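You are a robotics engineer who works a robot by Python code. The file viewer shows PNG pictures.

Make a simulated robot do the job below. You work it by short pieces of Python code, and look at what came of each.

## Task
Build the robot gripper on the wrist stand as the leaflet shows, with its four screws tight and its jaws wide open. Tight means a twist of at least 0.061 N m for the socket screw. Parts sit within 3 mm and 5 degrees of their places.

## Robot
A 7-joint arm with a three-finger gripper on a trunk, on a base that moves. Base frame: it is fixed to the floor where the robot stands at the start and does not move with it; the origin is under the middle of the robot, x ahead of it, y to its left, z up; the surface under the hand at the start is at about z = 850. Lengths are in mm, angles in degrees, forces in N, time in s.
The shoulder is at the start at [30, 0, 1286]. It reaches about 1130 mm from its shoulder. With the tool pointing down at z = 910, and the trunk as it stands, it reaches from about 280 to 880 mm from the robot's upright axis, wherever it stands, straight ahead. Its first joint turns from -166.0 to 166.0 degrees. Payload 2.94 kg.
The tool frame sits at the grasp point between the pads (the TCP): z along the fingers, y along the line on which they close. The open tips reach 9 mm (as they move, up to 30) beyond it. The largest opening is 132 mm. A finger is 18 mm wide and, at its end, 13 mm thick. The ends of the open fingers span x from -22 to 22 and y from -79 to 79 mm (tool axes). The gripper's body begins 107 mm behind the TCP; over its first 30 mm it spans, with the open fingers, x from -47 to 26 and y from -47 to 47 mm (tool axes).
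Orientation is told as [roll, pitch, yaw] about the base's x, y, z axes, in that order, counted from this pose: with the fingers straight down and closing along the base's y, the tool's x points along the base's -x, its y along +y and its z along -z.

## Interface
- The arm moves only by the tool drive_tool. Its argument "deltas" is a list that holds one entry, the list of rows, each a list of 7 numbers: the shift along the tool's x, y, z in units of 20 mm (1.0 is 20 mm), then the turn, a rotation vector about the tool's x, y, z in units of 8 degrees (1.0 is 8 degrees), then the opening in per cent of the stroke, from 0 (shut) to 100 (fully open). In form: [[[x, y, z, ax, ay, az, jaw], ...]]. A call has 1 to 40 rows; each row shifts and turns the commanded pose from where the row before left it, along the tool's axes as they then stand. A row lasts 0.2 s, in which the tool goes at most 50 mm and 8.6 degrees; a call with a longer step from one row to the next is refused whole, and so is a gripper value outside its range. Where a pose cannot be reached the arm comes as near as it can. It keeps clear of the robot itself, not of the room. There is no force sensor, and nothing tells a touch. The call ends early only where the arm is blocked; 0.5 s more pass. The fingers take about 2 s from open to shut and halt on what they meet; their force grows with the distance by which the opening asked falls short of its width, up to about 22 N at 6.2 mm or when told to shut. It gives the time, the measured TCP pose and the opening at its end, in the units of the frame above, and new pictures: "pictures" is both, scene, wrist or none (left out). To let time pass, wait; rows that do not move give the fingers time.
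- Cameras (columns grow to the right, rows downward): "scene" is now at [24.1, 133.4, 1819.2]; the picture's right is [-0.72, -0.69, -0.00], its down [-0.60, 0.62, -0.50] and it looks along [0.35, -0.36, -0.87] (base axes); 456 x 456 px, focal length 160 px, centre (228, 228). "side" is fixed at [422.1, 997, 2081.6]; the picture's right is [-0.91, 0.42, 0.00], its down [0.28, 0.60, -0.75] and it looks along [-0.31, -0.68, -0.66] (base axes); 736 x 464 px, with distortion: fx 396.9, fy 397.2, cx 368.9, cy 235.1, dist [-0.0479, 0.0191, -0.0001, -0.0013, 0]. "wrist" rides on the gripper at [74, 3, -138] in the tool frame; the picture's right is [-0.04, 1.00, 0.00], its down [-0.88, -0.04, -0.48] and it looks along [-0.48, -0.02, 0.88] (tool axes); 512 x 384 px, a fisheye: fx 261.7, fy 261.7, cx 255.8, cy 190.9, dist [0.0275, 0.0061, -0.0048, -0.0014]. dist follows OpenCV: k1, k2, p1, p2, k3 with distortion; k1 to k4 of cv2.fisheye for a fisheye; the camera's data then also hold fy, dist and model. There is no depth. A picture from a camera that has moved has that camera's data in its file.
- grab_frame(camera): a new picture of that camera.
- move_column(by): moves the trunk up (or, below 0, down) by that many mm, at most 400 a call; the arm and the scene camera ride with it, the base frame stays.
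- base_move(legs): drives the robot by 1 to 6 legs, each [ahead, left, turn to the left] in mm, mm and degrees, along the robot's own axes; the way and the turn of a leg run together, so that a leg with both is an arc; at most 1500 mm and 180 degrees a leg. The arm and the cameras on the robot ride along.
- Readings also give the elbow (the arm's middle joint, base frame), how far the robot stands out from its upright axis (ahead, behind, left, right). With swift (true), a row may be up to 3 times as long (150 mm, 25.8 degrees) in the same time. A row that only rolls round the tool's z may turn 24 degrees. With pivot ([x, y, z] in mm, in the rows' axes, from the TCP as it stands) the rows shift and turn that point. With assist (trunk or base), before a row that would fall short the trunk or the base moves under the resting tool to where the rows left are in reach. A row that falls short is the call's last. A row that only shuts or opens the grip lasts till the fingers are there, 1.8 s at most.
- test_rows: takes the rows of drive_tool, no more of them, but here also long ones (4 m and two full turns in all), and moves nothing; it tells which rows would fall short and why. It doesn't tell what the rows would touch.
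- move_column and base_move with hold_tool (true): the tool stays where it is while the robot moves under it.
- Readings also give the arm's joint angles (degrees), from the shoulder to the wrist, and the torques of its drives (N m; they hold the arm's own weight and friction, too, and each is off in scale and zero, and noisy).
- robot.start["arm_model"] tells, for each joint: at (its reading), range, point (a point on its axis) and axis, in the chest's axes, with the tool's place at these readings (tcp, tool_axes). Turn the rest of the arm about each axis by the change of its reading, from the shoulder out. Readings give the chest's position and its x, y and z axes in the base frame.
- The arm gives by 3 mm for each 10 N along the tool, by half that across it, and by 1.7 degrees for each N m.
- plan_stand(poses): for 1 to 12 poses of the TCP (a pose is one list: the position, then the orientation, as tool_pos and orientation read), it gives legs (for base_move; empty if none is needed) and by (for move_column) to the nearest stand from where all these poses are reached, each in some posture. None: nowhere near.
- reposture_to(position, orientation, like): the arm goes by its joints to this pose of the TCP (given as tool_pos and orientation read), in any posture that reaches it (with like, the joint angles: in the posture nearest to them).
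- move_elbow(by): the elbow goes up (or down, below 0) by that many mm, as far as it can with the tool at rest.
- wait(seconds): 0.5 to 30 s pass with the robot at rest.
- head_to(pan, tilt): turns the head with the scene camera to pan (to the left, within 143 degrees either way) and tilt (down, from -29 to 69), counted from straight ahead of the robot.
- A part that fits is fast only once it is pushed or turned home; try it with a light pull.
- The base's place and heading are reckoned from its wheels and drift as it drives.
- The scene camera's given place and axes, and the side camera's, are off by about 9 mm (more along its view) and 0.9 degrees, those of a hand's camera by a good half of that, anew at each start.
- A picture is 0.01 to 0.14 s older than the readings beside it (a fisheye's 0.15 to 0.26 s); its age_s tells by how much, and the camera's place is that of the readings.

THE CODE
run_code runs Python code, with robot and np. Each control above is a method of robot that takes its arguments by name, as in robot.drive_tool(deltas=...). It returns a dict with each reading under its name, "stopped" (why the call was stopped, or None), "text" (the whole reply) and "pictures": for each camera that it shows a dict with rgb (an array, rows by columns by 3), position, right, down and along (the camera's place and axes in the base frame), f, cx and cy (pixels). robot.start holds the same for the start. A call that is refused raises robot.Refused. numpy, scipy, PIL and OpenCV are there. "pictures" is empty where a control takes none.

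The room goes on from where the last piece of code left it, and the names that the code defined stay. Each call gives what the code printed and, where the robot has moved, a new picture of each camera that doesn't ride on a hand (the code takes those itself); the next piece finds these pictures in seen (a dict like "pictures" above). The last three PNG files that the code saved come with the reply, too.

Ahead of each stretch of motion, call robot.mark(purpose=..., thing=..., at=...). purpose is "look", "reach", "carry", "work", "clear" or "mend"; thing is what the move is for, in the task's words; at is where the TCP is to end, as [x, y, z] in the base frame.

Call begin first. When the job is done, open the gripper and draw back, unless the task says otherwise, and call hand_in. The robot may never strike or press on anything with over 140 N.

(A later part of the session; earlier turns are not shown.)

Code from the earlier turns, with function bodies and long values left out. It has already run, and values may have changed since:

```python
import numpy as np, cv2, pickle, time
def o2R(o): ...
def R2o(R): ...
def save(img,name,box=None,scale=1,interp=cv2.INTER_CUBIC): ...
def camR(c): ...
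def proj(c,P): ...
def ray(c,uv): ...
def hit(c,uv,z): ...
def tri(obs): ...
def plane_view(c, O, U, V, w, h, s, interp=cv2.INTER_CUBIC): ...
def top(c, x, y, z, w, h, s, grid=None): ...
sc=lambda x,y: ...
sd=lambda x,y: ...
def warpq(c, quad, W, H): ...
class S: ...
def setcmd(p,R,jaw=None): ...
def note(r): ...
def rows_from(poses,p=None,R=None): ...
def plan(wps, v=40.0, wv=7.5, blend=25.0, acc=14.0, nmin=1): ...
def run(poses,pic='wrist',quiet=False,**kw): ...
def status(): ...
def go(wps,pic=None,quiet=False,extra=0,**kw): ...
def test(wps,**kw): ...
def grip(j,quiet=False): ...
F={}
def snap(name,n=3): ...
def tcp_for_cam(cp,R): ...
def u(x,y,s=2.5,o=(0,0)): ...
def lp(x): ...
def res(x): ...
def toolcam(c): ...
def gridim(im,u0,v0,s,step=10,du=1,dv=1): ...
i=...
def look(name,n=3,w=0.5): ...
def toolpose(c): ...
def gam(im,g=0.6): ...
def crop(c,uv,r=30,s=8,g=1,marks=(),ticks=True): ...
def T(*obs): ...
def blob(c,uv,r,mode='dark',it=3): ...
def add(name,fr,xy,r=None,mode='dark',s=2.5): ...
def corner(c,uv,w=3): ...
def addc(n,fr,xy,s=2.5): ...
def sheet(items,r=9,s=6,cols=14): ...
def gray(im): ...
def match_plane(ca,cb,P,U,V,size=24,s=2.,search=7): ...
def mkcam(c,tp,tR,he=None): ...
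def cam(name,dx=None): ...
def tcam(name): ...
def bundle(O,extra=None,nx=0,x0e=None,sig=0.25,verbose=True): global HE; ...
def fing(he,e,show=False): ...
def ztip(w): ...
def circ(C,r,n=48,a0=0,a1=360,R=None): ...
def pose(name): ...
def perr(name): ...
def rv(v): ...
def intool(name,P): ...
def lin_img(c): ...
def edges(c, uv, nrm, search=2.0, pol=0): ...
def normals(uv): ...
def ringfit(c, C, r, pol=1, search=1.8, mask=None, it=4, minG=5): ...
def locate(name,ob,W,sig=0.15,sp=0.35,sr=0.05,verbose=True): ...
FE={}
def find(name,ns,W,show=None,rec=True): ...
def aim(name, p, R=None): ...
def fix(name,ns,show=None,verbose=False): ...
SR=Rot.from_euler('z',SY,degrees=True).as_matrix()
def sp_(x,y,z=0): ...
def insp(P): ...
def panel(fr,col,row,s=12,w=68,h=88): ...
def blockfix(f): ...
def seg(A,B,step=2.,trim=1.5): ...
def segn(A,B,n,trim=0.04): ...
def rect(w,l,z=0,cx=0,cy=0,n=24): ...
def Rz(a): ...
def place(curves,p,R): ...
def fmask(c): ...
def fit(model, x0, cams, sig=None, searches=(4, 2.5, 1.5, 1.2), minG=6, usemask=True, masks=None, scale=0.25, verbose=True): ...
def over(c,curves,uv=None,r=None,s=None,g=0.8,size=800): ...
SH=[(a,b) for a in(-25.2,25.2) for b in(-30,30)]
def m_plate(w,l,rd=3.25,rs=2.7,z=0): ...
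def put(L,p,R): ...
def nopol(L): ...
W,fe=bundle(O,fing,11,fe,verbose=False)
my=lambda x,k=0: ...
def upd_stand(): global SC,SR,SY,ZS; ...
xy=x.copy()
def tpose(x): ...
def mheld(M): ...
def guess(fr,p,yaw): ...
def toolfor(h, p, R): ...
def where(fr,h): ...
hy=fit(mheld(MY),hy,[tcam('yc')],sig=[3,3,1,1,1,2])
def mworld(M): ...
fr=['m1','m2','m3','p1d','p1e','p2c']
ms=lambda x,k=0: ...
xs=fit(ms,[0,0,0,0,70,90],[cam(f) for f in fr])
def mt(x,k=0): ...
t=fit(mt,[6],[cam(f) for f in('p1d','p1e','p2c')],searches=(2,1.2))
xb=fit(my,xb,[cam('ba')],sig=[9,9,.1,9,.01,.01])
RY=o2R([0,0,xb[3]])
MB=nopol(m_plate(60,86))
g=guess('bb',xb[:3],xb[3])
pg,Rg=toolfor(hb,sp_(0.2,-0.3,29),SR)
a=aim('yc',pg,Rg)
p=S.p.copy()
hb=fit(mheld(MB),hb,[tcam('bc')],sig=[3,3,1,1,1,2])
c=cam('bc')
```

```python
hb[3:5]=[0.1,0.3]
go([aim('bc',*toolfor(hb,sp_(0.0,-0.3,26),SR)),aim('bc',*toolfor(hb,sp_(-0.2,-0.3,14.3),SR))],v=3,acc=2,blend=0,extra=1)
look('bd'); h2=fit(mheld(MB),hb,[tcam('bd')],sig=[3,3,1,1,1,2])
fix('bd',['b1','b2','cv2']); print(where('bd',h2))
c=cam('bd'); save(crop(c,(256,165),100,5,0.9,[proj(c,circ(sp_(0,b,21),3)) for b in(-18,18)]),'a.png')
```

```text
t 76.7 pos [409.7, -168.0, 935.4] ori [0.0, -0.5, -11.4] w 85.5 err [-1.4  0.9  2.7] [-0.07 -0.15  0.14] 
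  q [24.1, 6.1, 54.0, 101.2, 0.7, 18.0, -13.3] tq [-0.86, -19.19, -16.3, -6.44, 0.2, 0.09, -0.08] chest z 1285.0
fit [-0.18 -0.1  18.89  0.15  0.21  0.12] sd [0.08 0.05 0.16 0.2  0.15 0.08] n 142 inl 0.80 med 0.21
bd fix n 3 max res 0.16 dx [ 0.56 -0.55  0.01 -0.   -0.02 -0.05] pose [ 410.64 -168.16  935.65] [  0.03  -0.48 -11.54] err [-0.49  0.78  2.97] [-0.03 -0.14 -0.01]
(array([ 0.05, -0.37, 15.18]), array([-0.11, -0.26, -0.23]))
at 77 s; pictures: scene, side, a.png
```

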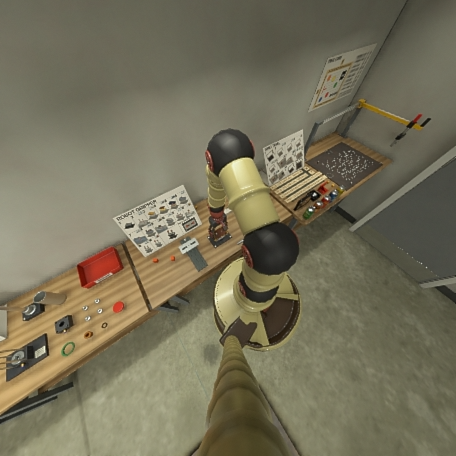

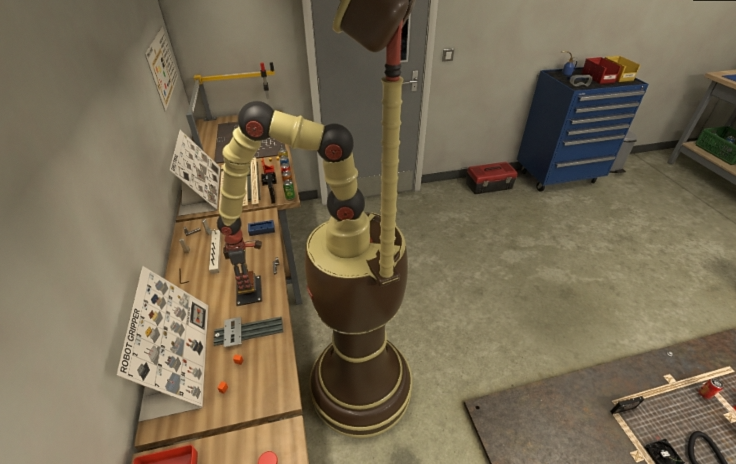

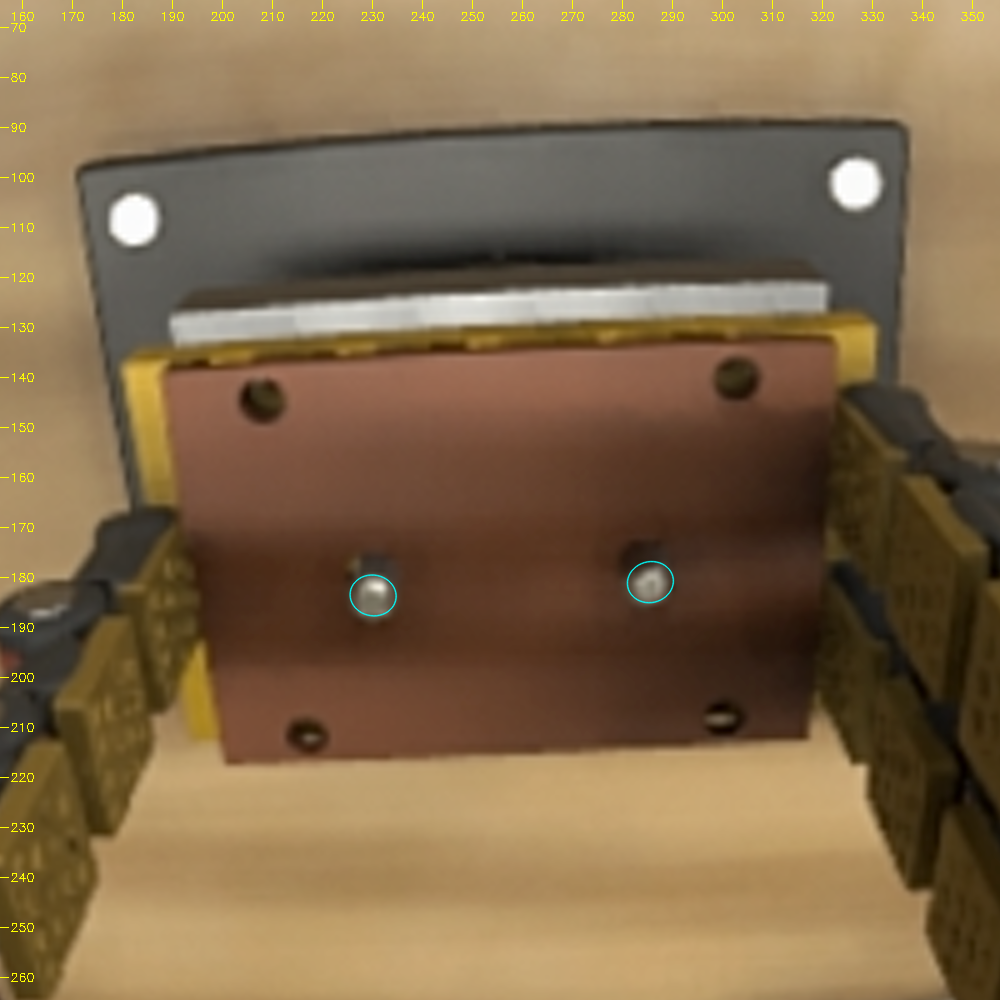

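```python
print(T(('start',u(399,236,2)),('m1',u(33,116))),T(('start',u(459,242,2)),('m1',u(87,90))),T(('start',u(394,302,2)),('m1',u(52,207))),T(('start',u(454,309,2)),('m1',u(105,189))))
def m_house(W_=60,L_=120,iw=40,il=108,rs=2.7): return rect(W_,L_)+rect(iw,il)+[circ([a,b,0],rs,16) for a,b in SH]
hs=[tri([(cam('start'),u(*a,2)),(cam('m1'),u(*b))])[0] for a,b in[((399,236),(33,116)),((459,242),(87,90)),((394,302),(52,207)),((454,309),(105,189))]]
hc=np.mean(hs,0); d=(hs[2]+hs[3]-hs[0]-hs[1]); ya=np.degrees(np.arctan2(d[1],d[0]))-90; print(hc,ya)
mh=lambda x,k=0: put(m_house(*x[4:8]),x[:3],Rz(x[3]))
xh=fit(mh,[*hc,ya,60,120,40,106],[cam('start'),cam('m1')])
save(np.hstack([over(cam('start'),mh(xh),g=0.6),over(cam('m1'),mh(xh),g=0.6)]),'a.png')
```

```text
(array([ 235.92, -542.07,  881.12]), array([-0.46,  0.93,  0.26, -1.12])) (array([ 244.78, -492.41,  880.45]), array([-0.52,  0.96,  0.32, -1.25])) (array([ 294.14, -553.57,  881.05]), array([-0.39,  0.91,  0.23, -1.1 ])) (array([ 303.82, -501.55,  883.16]), array([-0.67,  1.38,  0.44, -1.8 ]))
[ 270.44 -520.47  878.08] -100.14208799644251
fit [ 270.34 -521.51  877.64 -101.67   60.    119.87   41.3   102.58] sd [0.03 0.06 0.08 0.06 0.13 0.11 0.15 0.11] n 479 inl 0.95 med 0.12
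at 77 s; pictures: a.png
```

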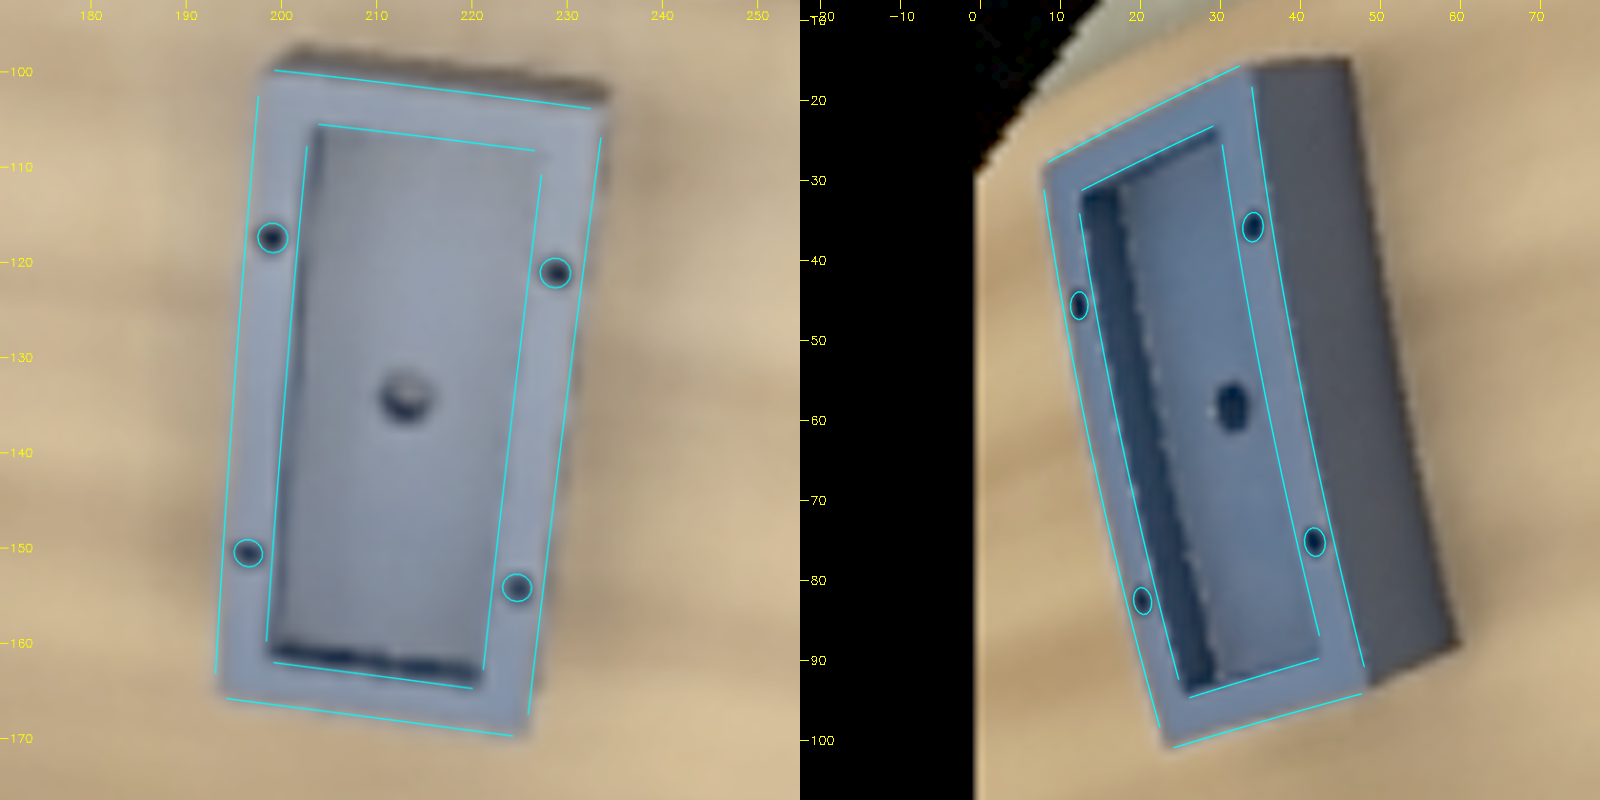

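```python
robot.mark(purpose='clear',thing='brown plate',at=list(S.mp+[0,0,35]))
p=S.p+[0,0,1.3]
run([(p,S.R,0),(p,S.R,72)],pic=None,quiet=True)
go([(p+[0,0,32],None,100)],v=16,acc=8)
look('be'); fix('be',['b1','b2','cv1','cv2','cv0'])
x=fit(mworld(MB),[0,0,10,0,0,0],[cam('be')],sig=[3,3,3,1,1,2])
save(over(cam('be'),mworld(MB)(x)+[circ(sp_(0,b,21),3) for b in(-18,18)],size=900),'a.png')
```

```text
t 79.1 pos [409.2, -168.3, 968.1] ori [0.0, -0.4, -11.4] w 132.1 err [-1.9  0.6  2.1] [-0.05 -0.06  0.14] 
  q [24.2, 2.6, 51.9, 103.4, 0.6, 21.6, -13.2] tq [0.49, -20.17, -17.65, -7.31, 0.11, 0.13, -0.04] chest z 1284.9
be fix n 4 max res 0.52 dx [ 0.87  0.14  0.26  0.   -0.03 -0.01] pose [ 410.62 -168.41  967.57] [  0.13  -0.36 -11.47] err [-0.51  0.53  1.59] [ 0.09 -0.04  0.07]
fit [ 0.26 -0.11 11.57 -0.04  0.56  0.1 ] sd [0.06 0.04 0.14 0.24 0.17 0.08] n 177 inl 0.86 med 0.17
at 80 s; pictures: scene, side, a.png
```

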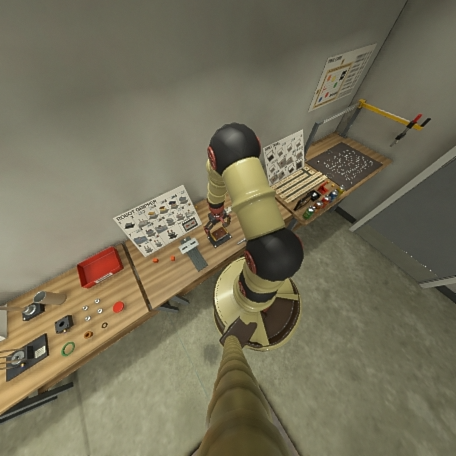

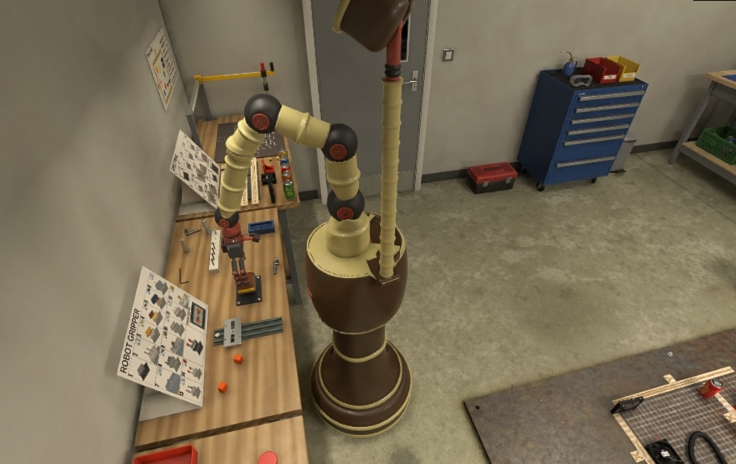

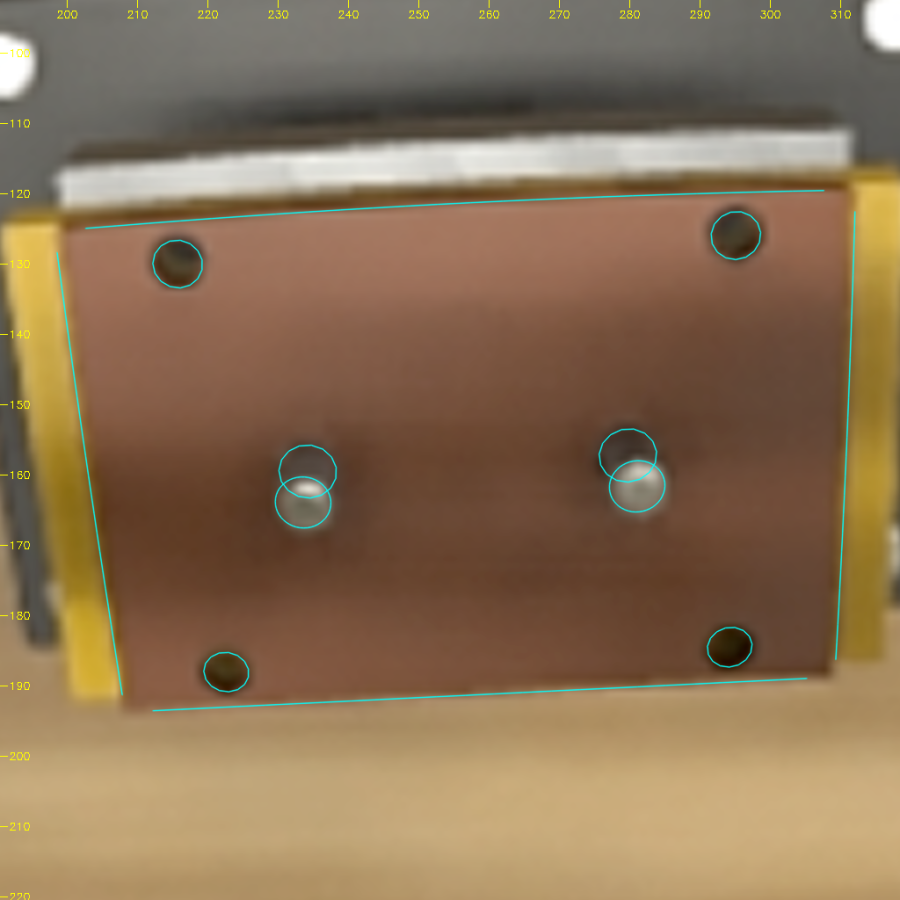

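```python
RH=o2R([0,0,xh[3]]); pg=np.array([xh[0],xh[1],871.5])
robot.mark(purpose='reach',thing='blue housing',at=list(pg))
go([(pg+[0,0,85],RH),(pg+[0,0,32],None)],v=36,acc=9,blend=22,extra=1)
look('ha'); print(perr('ha'))
x=fit(mh,xh,[cam('ha')],sig=[9,9,.3,9,.1,.1,1,1]); print(intool('ha',x[:3]))
save(over(cam('ha'),mh(x),g=0.6,size=900),'a.png'); save(F['ha']['rgb'],'b.png',None,2)
```

```text
t 83.7 pos [267.8, -522.6, 907.1] ori [-0.1, -0.1, -101.8] w 132.1 err [-2.5 -1.1  3.6] [-0.08  0.12 -0.13] 
  q [65.5, 26.6, 44.6, 78.5, -0.1, 30.0, 36.3] tq [0.72, -30.84, -20.67, -8.84, -0.13, -0.06, 0.01] chest z 1281.6
(array([-1.57, -0.96,  3.  ]), array([-0.06,  0.08, -0.06]))
fit [ 269.57 -521.81  879.02 -101.63   60.07  119.94   41.05  102.28] sd [0.02 0.05 0.11 0.04 0.06 0.08 0.1  0.09] n 245 inl 0.95 med 0.12
[ 0.85  0.67 27.48]
at 84 s; pictures: scene, side, a.png, b.png
```

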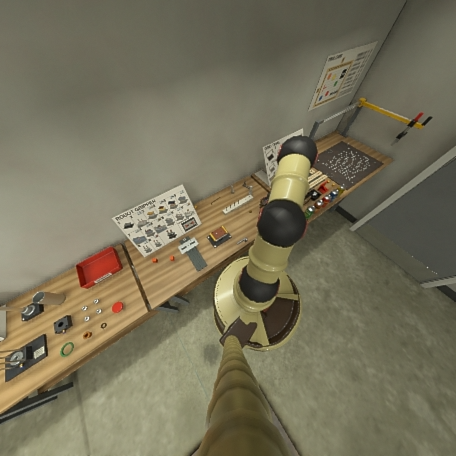

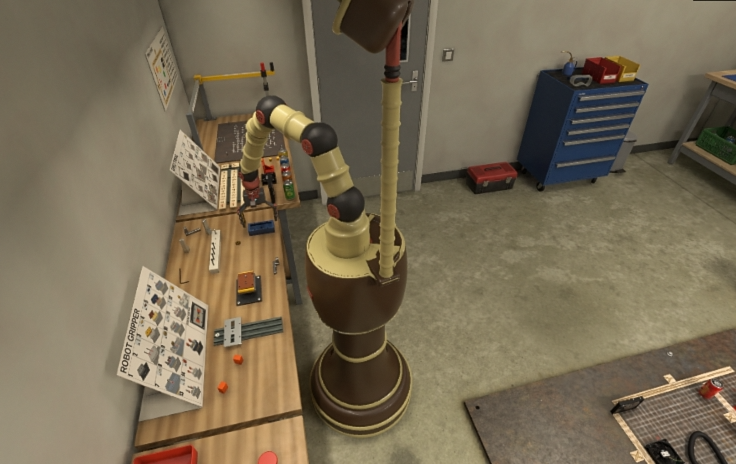

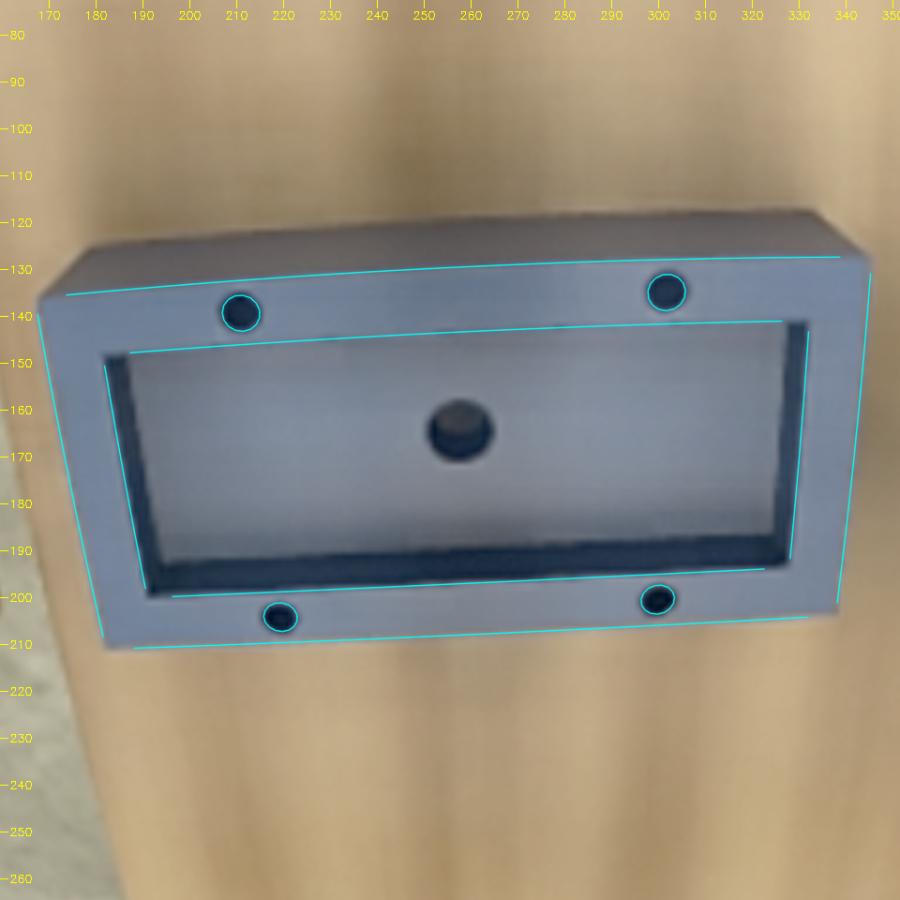

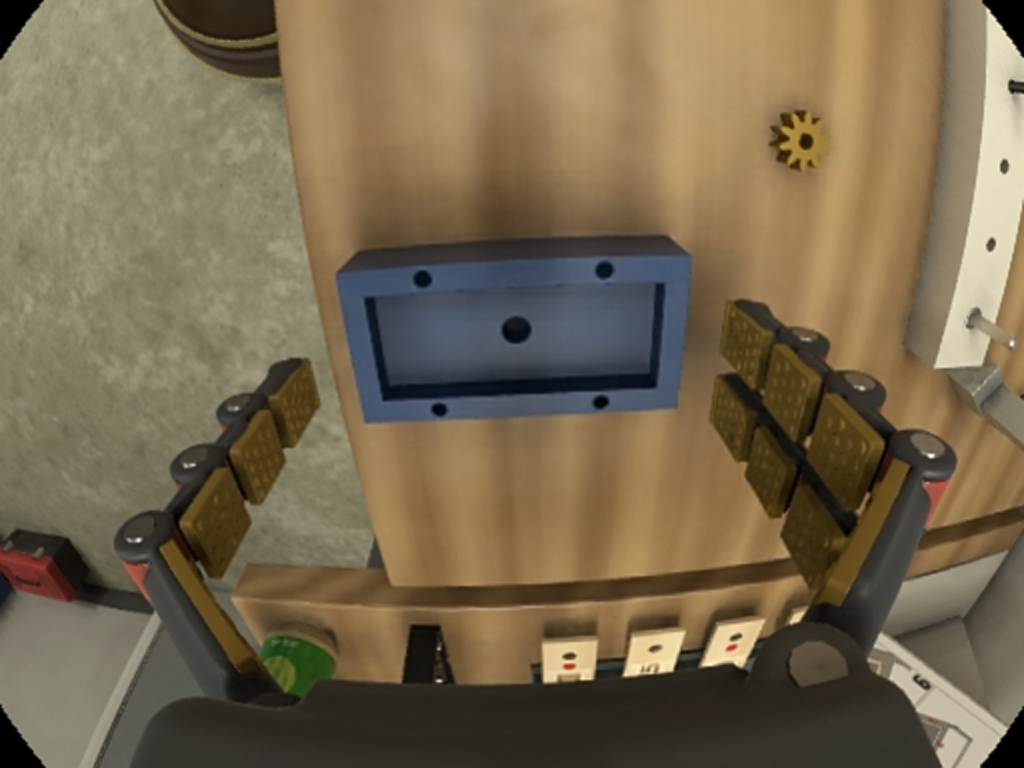

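```python
xh=x.copy()
def md(x,k=0):
    a,b=xh[6]/2,xh[7]/2
    return put([segn([a,-b,-x[0]],[a,b,-x[0]],30),segn([-a,-b,-x[0]],[a,-b,-x[0]],15),segn([-a,b,-x[0]],[a,b,-x[0]],15),circ([0,0,-x[0]],x[2],24),segn([-30,-60,-x[1]],[-30,60,-x[1]],30)],xh[:3],Rz(xh[3]))
d=fit(md,[11,28,4.6],[cam('ha')],searches=(2,1.2))
save(over(cam('ha'),md(d),g=0.6,size=900),'b.png')
pg=np.array([xh[0],xh[1],871.8]); RH=o2R([0,0,xh[3]])
a=aim('ha',pg,RH)
run(plan([a],v=12,acc=5)+[(a[0],a[1],100),(a[0],a[1],0)],pic=None)
look('hb'); print(S.w,perr('hb'))
MH=m_house(60,120,41.1,102.3)+[circ([0,0,-d[0]],d[2],24)]
g=guess('hb',xh[:3],xh[3]); print(g)
hh=fit(mheld(MH),g,[tcam('hb')],sig=[3,3,1,1,1,2])
save(over(tcam('hb'),mheld(MH)(hh),g=0.6,r=115,size=900),'a.png')
```

```text
fit [11.98 29.63  5.35] sd [0.07 0.18 0.04] n 112 inl 1.00 med 0.09
t 86.8 pos [269.9, -520.1, 871.3] ori [-0.3, -0.1, -101.6] w 119.6 err [-1.2  0.8  2.5] [-0.1   0.39 -0.04] 
  q [65.2, 30.2, 45.5, 76.6, -0.3, 27.5, 36.7] tq [-0.07, -32.72, -20.82, -8.93, 0.19, -0.31, 0.0] chest z 1281.5
119.6 (array([-1.12,  1.17,  2.83]), array([-0.14,  0.27, -0.17]))
[-2.19 -0.04 -7.39 -0.18  0.11 -0.11]
fit [-1.24 -0.22 -7.21 -0.33 -0.13 -0.18] sd [0.05 0.04 0.08 0.1  0.1  0.06] n 203 inl 0.90 med 0.15
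at 87 s; pictures: scene, side, b.png, a.png
```

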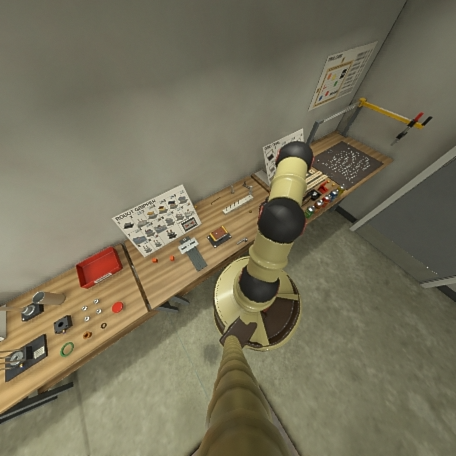

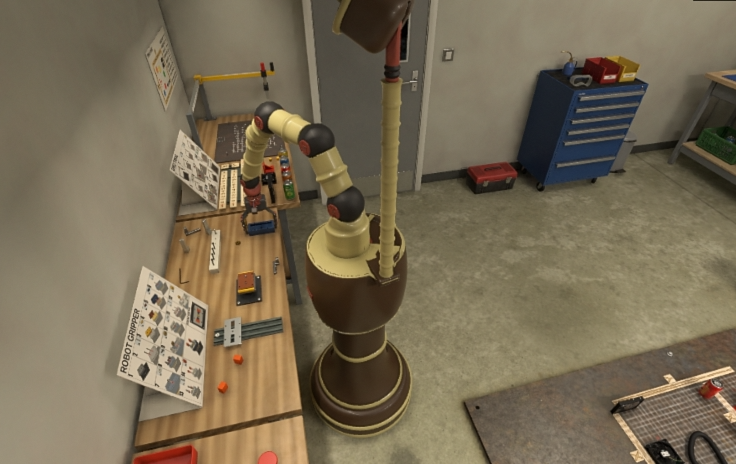

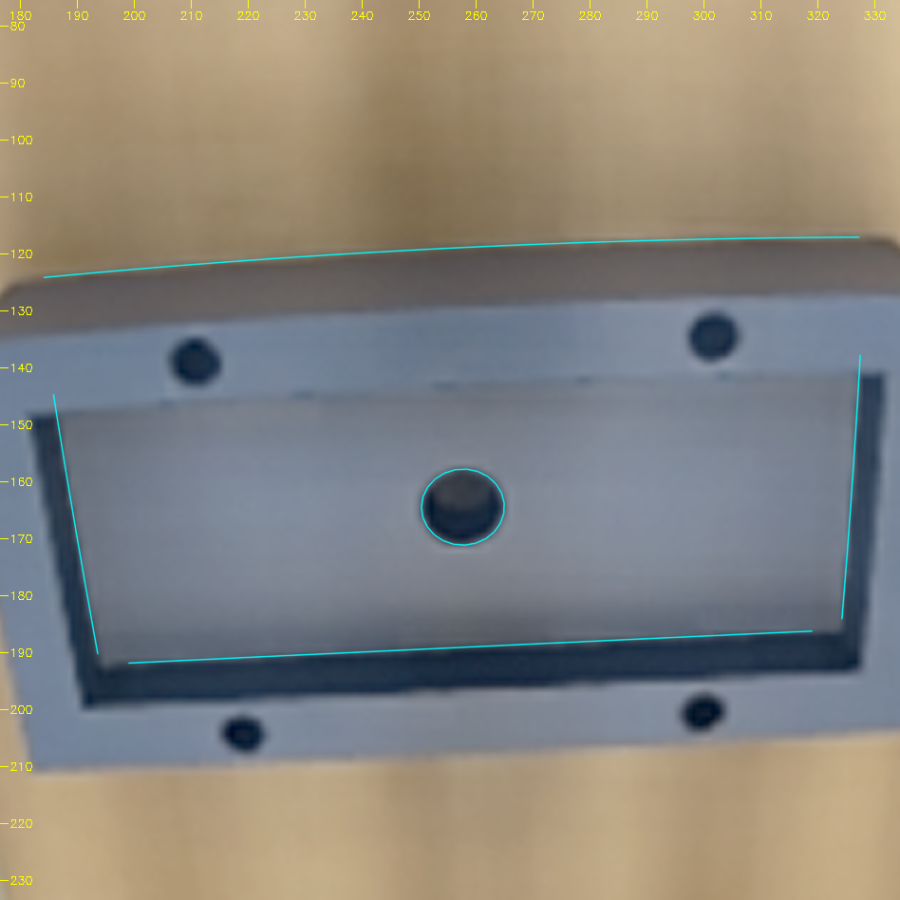

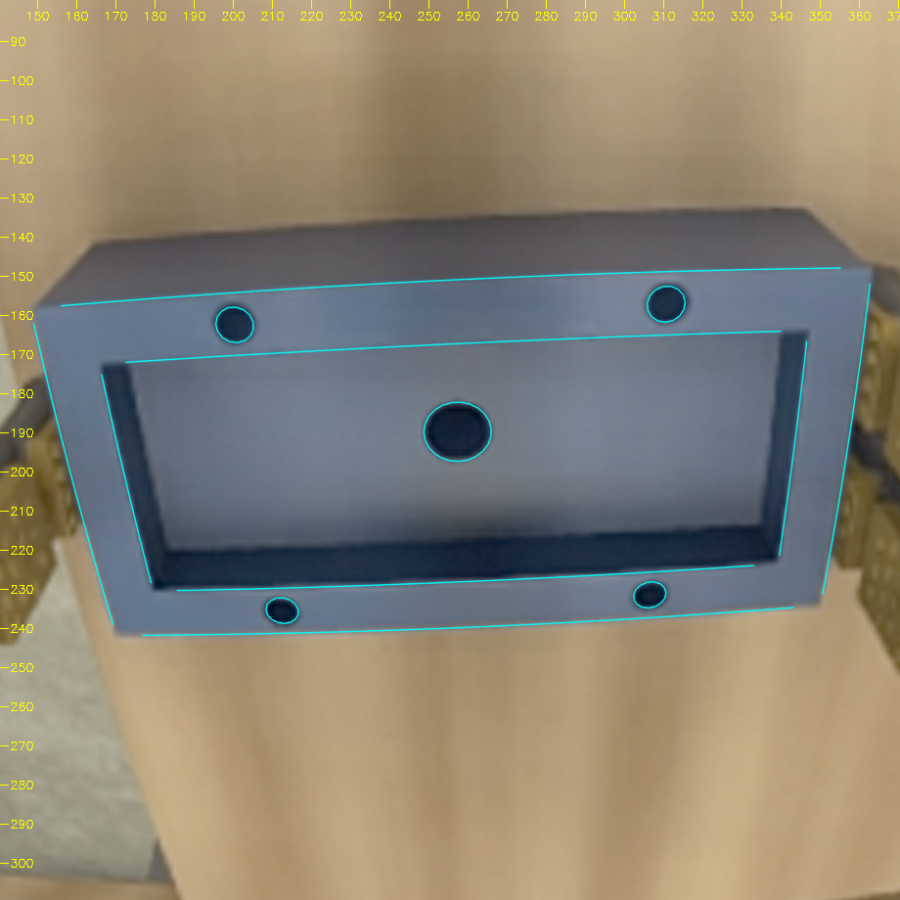

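```python
MH=MH+[segn([-30,-60,-29.8],[-30,60,-29.8],30)]
pg,Rg=toolfor(hh,sp_(0,-0.1,56.5),SR)
robot.mark(purpose='carry',thing='blue housing',at=list(pg-[0,0,16]))
a=aim('bc',pg,Rg); p=S.p.copy()
go([(p+[0,0,30],None),(p+[25,65,100],o2R([0,0,-86])),(a[0]+[0,0,22],a[1]),(a[0],None)],v=32,acc=8,blend=16,extra=1)
look('hc'); hh=fit(mheld(MH),hh,[tcam('hc')],sig=[3,3,1,1,1,2])
c=cam('hc'); save(crop(c,(256,165),125,4,0.8,[proj(c,circ(W[n],FE[n][0])) for n in('b1','b2')]+[proj(c,q) for q in ms(xs)]),'a.png'); save(c['rgb'],'b.png',None,2)
fix('hc',['b1','b2']); print(where('hc',hh))
```

```text
t 91.3 pos [410.5, -167.9, 951.5] ori [-0.3, 0.0, -12.0] w 119.6 err [0.3 0.5 2.1] [ 0.07 -0.11 -0.16] 
  q [23.9, 4.7, 51.3, 103.5, -0.7, 20.1, -11.3] tq [-0.1, -23.68, -19.46, -7.38, 0.09, -0.07, 0.04] chest z 1279.1
fit [-1.13 -0.13 -7.28 -0.24  0.03 -0.07] sd [0.03 0.04 0.07 0.1  0.07 0.05] n 238 inl 0.92 med 0.16
hc fix n 2 max res 0.15 dx [-0.38  0.02 -0.12 -0.    0.01  0.03] pose [ 409.91 -167.75  951.4 ] [ -0.29  -0.01 -12.  ] err [-0.25  0.67  1.99] [ 0.07 -0.12 -0.16]
(array([ 0.04, -0.12, 57.09]), array([-0.06,  0.03, -0.5 ]))
at 92 s; pictures: scene, side, a.png, b.png
```

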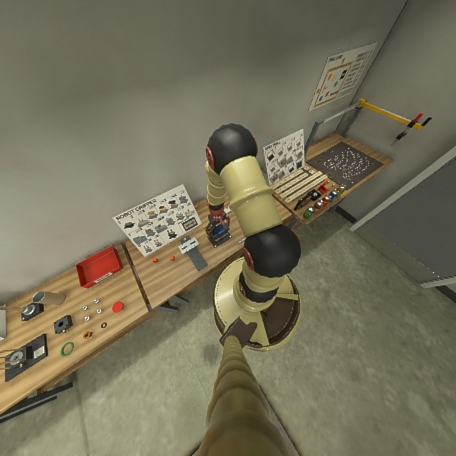

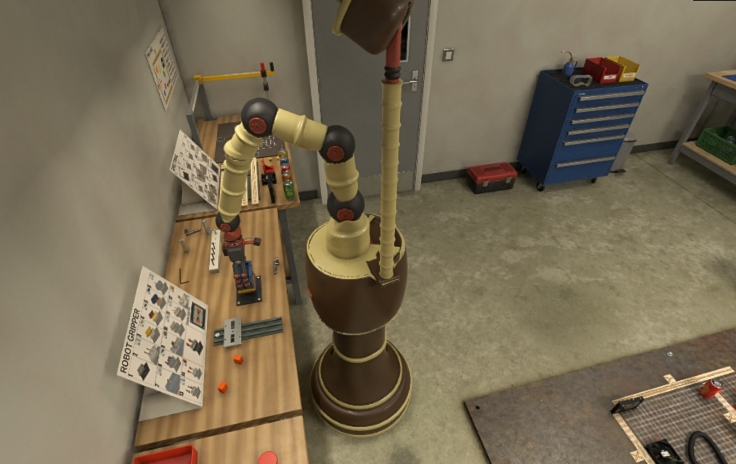

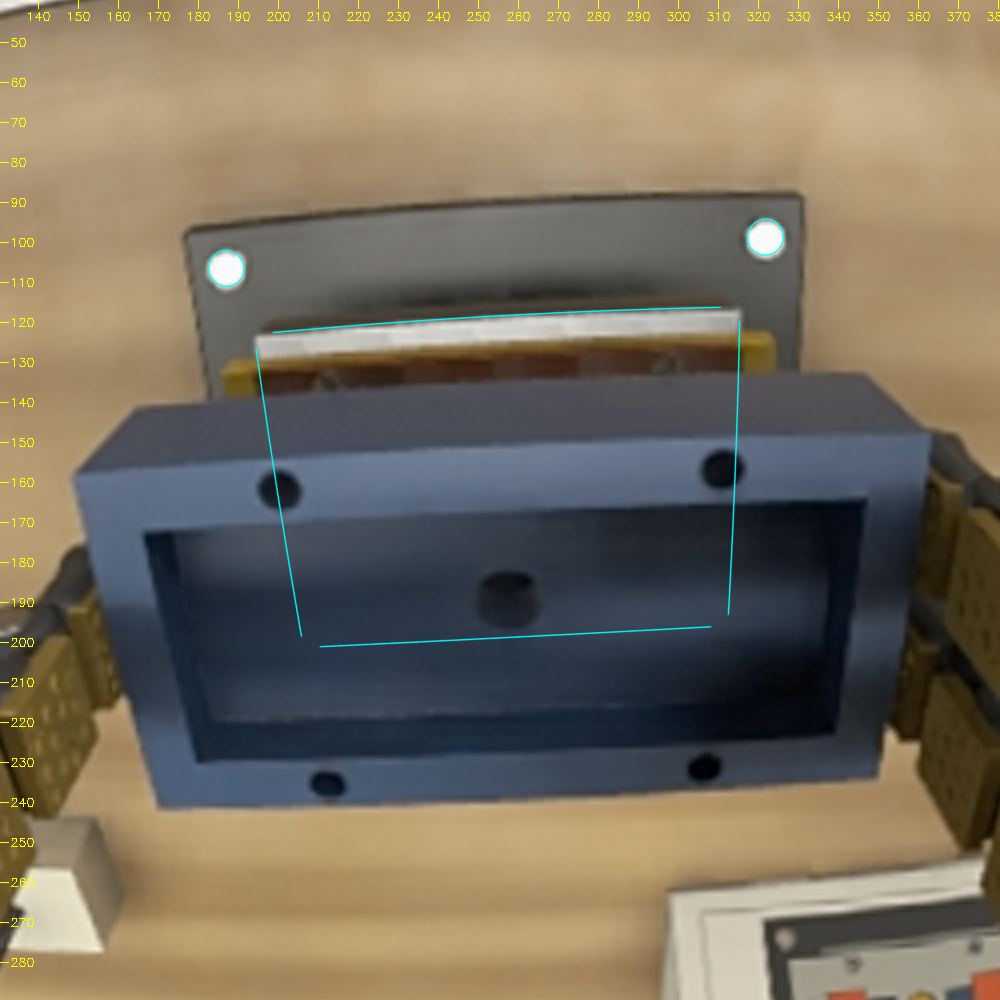

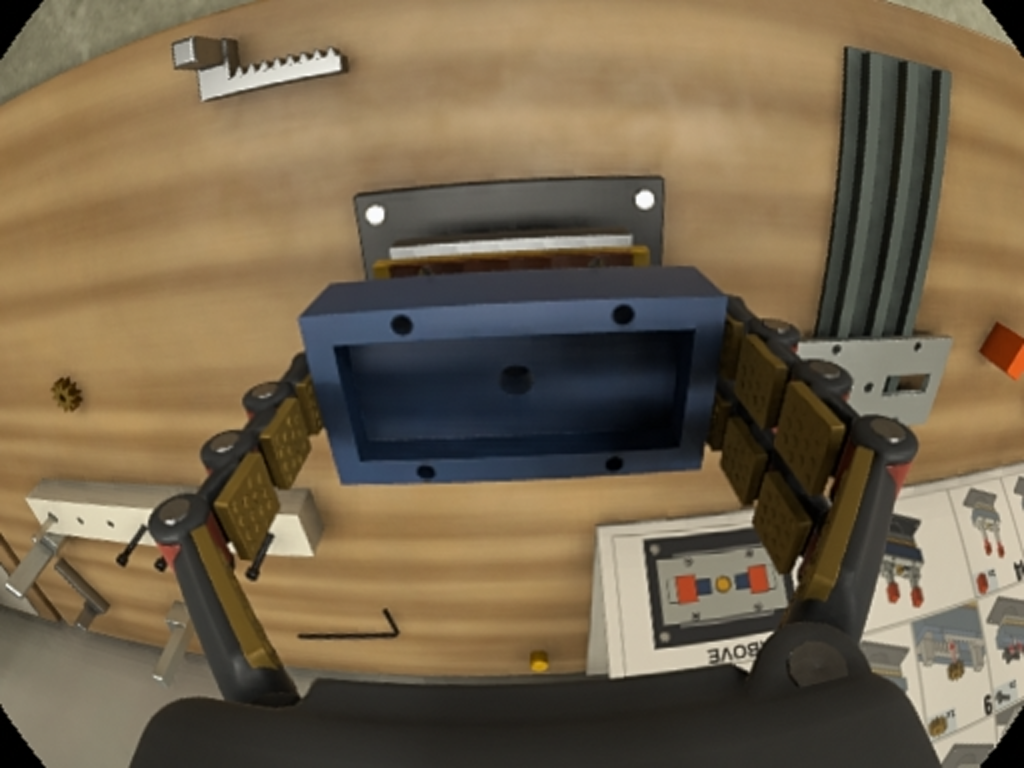

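```python
mb=lambda x,k=0: put(rect(x[4],x[5])[i:i+1] if False else [rect(x[4],x[5])[3],segn([-x[4]/2,-x[5]/2,0],[0,-x[5]/2,0],12),segn([-x[4]/2,x[5]/2,0],[0,x[5]/2,0],12)],sp_(*x[:3]),SR@Rz(x[3]))
xbp=fit(mb,[0,0,-44,0,96,136],[cam(f) for f in['m1','m2','m3','p1d','p1e','p2c','p1f']],sig=[.01,9,9,9,9,9])
def stand_curves(side=14):
    a,b=xbp[4]/2,xbp[5]/2; L=put([segn([-a,-b,0],[-a,b,0],30),segn([-a,-b,0],[-a+side,-b,0],8),segn([-a,b,0],[-a+side,b,0],8)],sp_(*xbp[:3]),SR@Rz(xbp[3]))
    a,b=xs[4]/2,xs[5]/2; L+=put([segn([-a,-b,0],[-a,b,0],30),segn([-a,-b,0],[-a+4,-b,0],4,0.2),segn([-a,b,0],[-a+4,b,0],4,0.2)],sp_(*xs[:3]),SR@Rz(xs[3]))
    L+=[circ(W[n],4.12,24) for n in('b1','b2')]
    return L
def efix(name,curves,mask=None,show=None,sp=0.35,sr=0.05):
    c0=cam(name,np.zeros(6)); P,R=c0['P'],c0['R']
    def model(dx,k=0):  # move the world the other way
        Q=rv(dx[3:]); return [(q-P-dx[:3])@Q+P for q in curves]
    x=fit(model,np.zeros(6),[c0],sig=[sp/2]*3+[sr/2]*3,searches=(2.5,1.5,1.2),masks=None if mask is None else [mask|fmask(c0)],verbose=False)
    F[name]['dx']=x
    print(name,'efix dx',x,'pose',pose(name)[0],R2o(pose(name)[1]),'err',*perr(name))
    if show: save(over(cam(name),curves,size=1000),show)
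efix('hc',stand_curves(),show='a.png'); print(where('hc',hh))
for f,h in(('yc',hy),('ye',hy),('bd',hb)):
    print(F[f]['dx']); efix(f,stand_curves()); print(where(f,h))
```

```text
fit [ -0.     0.07 -47.01  -0.04 100.05 141.18] sd [0.01 0.03 0.16 0.03 0.05 0.11] n 326 inl 0.96 med 0.13
hc efix dx [-0.39  0.05 -0.17  0.    0.    0.02] pose [ 409.9  -167.72  951.35] [ -0.29  -0.01 -12.  ] err [-0.26  0.7   1.94] [ 0.08 -0.13 -0.16]
(array([ 0.02, -0.1 , 57.04]), array([-0.05,  0.02, -0.5 ]))
[ 0.03  0.56 -0.03 -0.01 -0.01  0.03]
yc efix dx [ 0.01  0.52 -0.01  0.02 -0.01  0.  ] pose [ 411.13 -168.46  942.07] [ -0.34   0.12 -11.02] err [-0.56  0.83  0.98] [-0.02  0.02  0.03]
(array([-0.21, -0.68, 31.09]), array([-0.1 ,  0.17,  0.01]))
[ 0.35 -0.62  0.61  0.03 -0.01 -0.03]
ye efix dx [ 0.38 -0.61  0.37 -0.   -0.   -0.01] pose [ 412.51 -168.28  918.18] [ -0.21   0.07 -10.95] err [0.67 0.53 4.71] [0.16 0.24 0.25]
(array([ 1.11, -0.22,  7.19]), array([0.02, 0.12, 0.08]))
[ 0.56 -0.55  0.01 -0.   -0.02 -0.05]
bd efix dx [ 0.58 -0.48 -0.01 -0.01 -0.02 -0.02] pose [ 410.66 -168.09  935.63] [  0.03  -0.47 -11.51] err [-0.47  0.85  2.95] [-0.03 -0.13  0.03]
(array([-0.23, -0.3 , 15.78]), array([-0.07, -0.17, -0.19]))
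at 92 s; pictures: a.png
```

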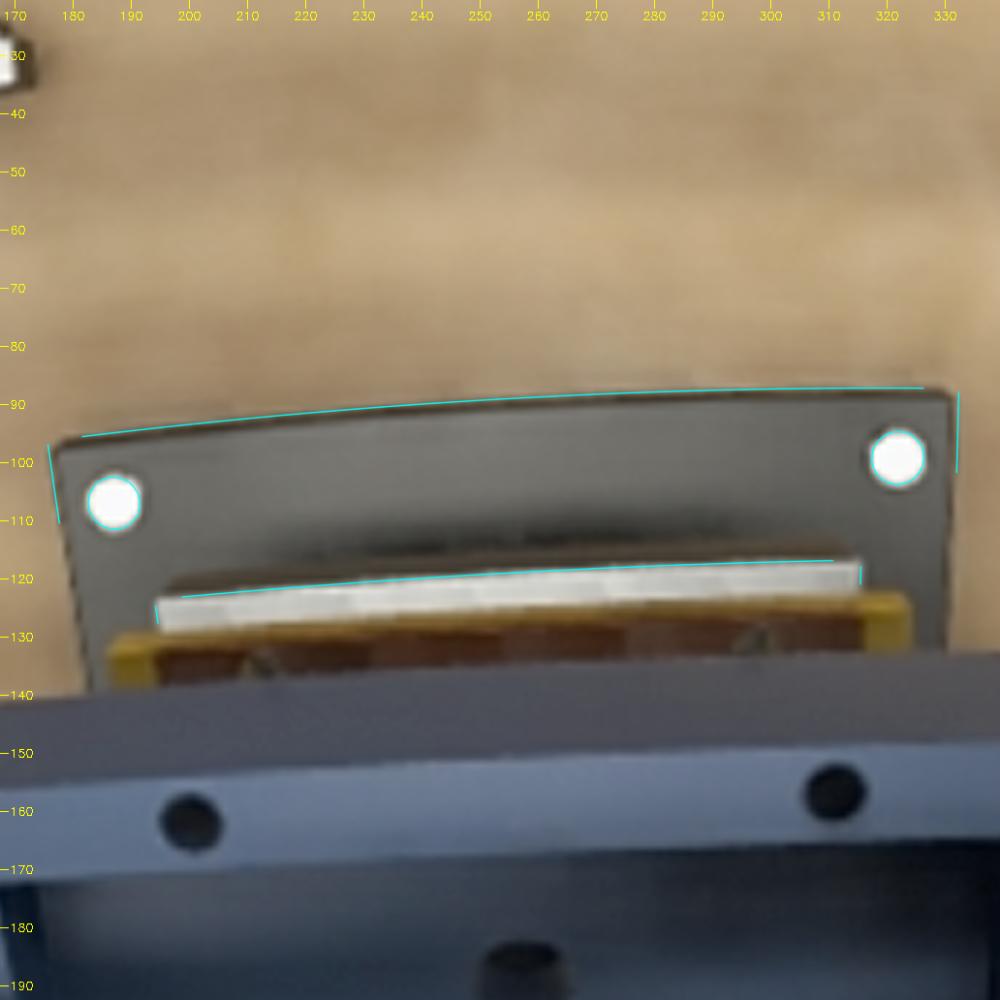

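```python
go([aim('hc',*toolfor(hh,sp_(0.0,-0.1,53.5),SR)),aim('hc',*toolfor(hh,sp_(-0.2,-0.1,38.0),SR))],v=3,acc=2,blend=0,extra=1)
look('hd'); h2=fit(mheld(MH),hh,[tcam('hd')],sig=[3,3,1,1,1,2])
efix('hd',stand_curves()); print(where('hd',h2))
c=cam('hd'); save(crop(c,(256,165),125,4,0.8),'a.png')
```

```text
t 93.6 pos [409.9, -168.1, 935.3] ori [-0.2, 0.0, -11.4] w 119.6 err [-0.   0.3  4.9] [ 0.12 -0.1  -0.06] 
  q [23.9, 6.6, 52.2, 102.3, -0.5, 18.7, -12.1] tq [0.43, -19.34, -16.36, -5.79, 0.04, -0.11, -0.04] chest z 1279.6
fit [-1.06 -0.08 -7.38 -0.19  0.02 -0.01] sd [0.05 0.04 0.08 0.1  0.09 0.06] n 231 inl 0.87 med 0.20
hd efix dx [ 0.14  0.11  0.26  0.01  0.   -0.02] pose [ 409.98 -167.77  935.66] [ -0.18   0.01 -11.45] err [0.03 0.62 5.29] [ 0.14 -0.09 -0.11]
(array([ 0.04, -0.08, 41.45]), array([ 0.01,  0.04, -0.01]))
at 94 s; pictures: scene, side, a.png
```

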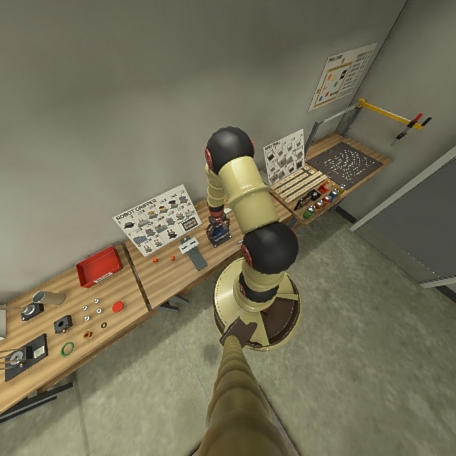

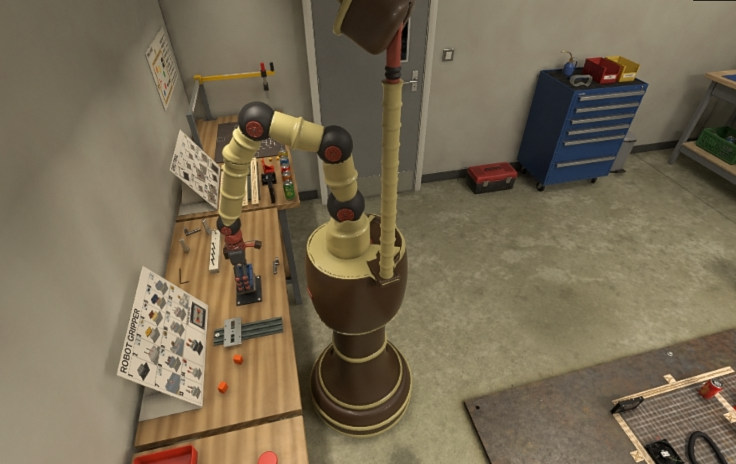

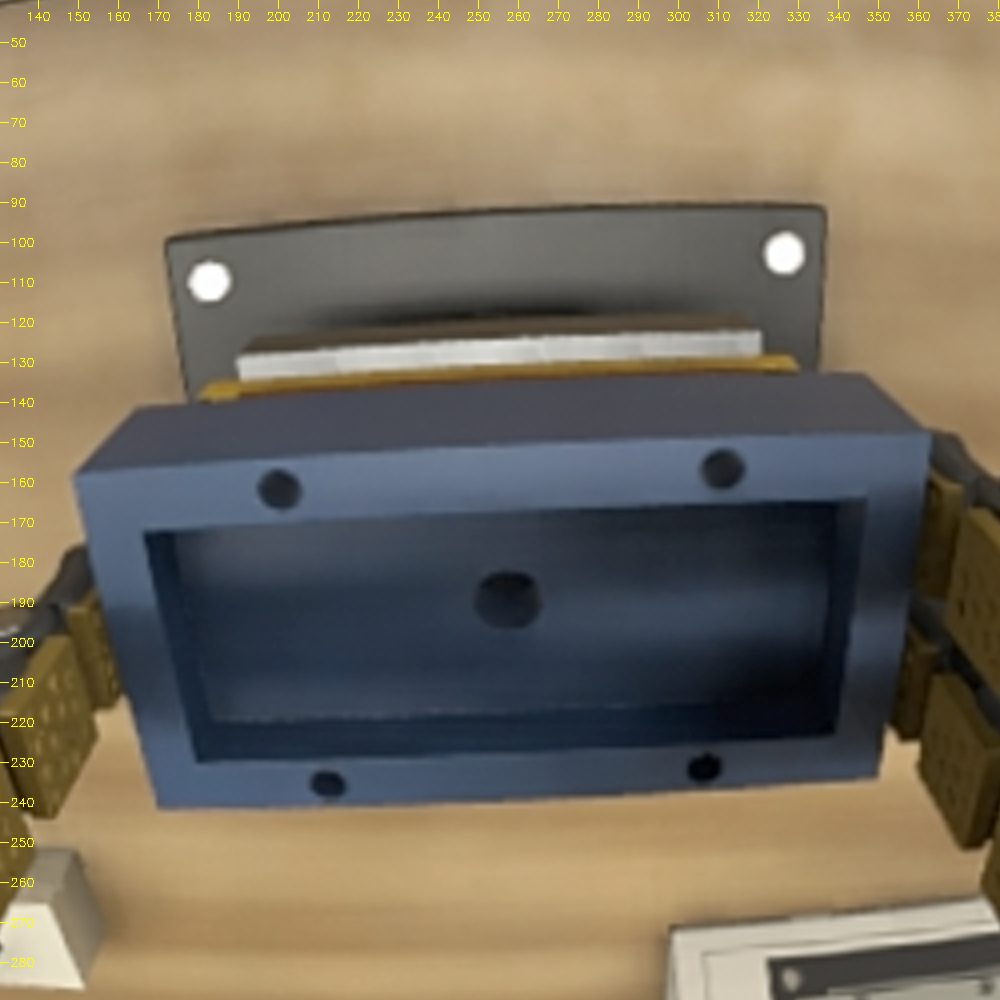

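```python
ax=W['axle']; print(ax)
def axm(c,top=ax[2],sh=876.5): return [proj(c,circ([ax[0],ax[1],top],3)),proj(c,circ([ax[0],ax[1],sh],5))]
save(np.hstack([crop(cam(f),proj(cam(f),ax-[0,0,12]),25,11,0.8,axm(cam(f))) for f in('p2a','p2b','ha')]),'a.png')
save(np.hstack([panel('l1',5,0),panel('l2',0,1)]),'b.png')
save(np.hstack([panel('l2',1,1),panel('l2',2,1)]),'c.png')
```

```text
[ 474.76 -558.92  900.86]
at 94 s; pictures: a.png, b.png, c.png
```

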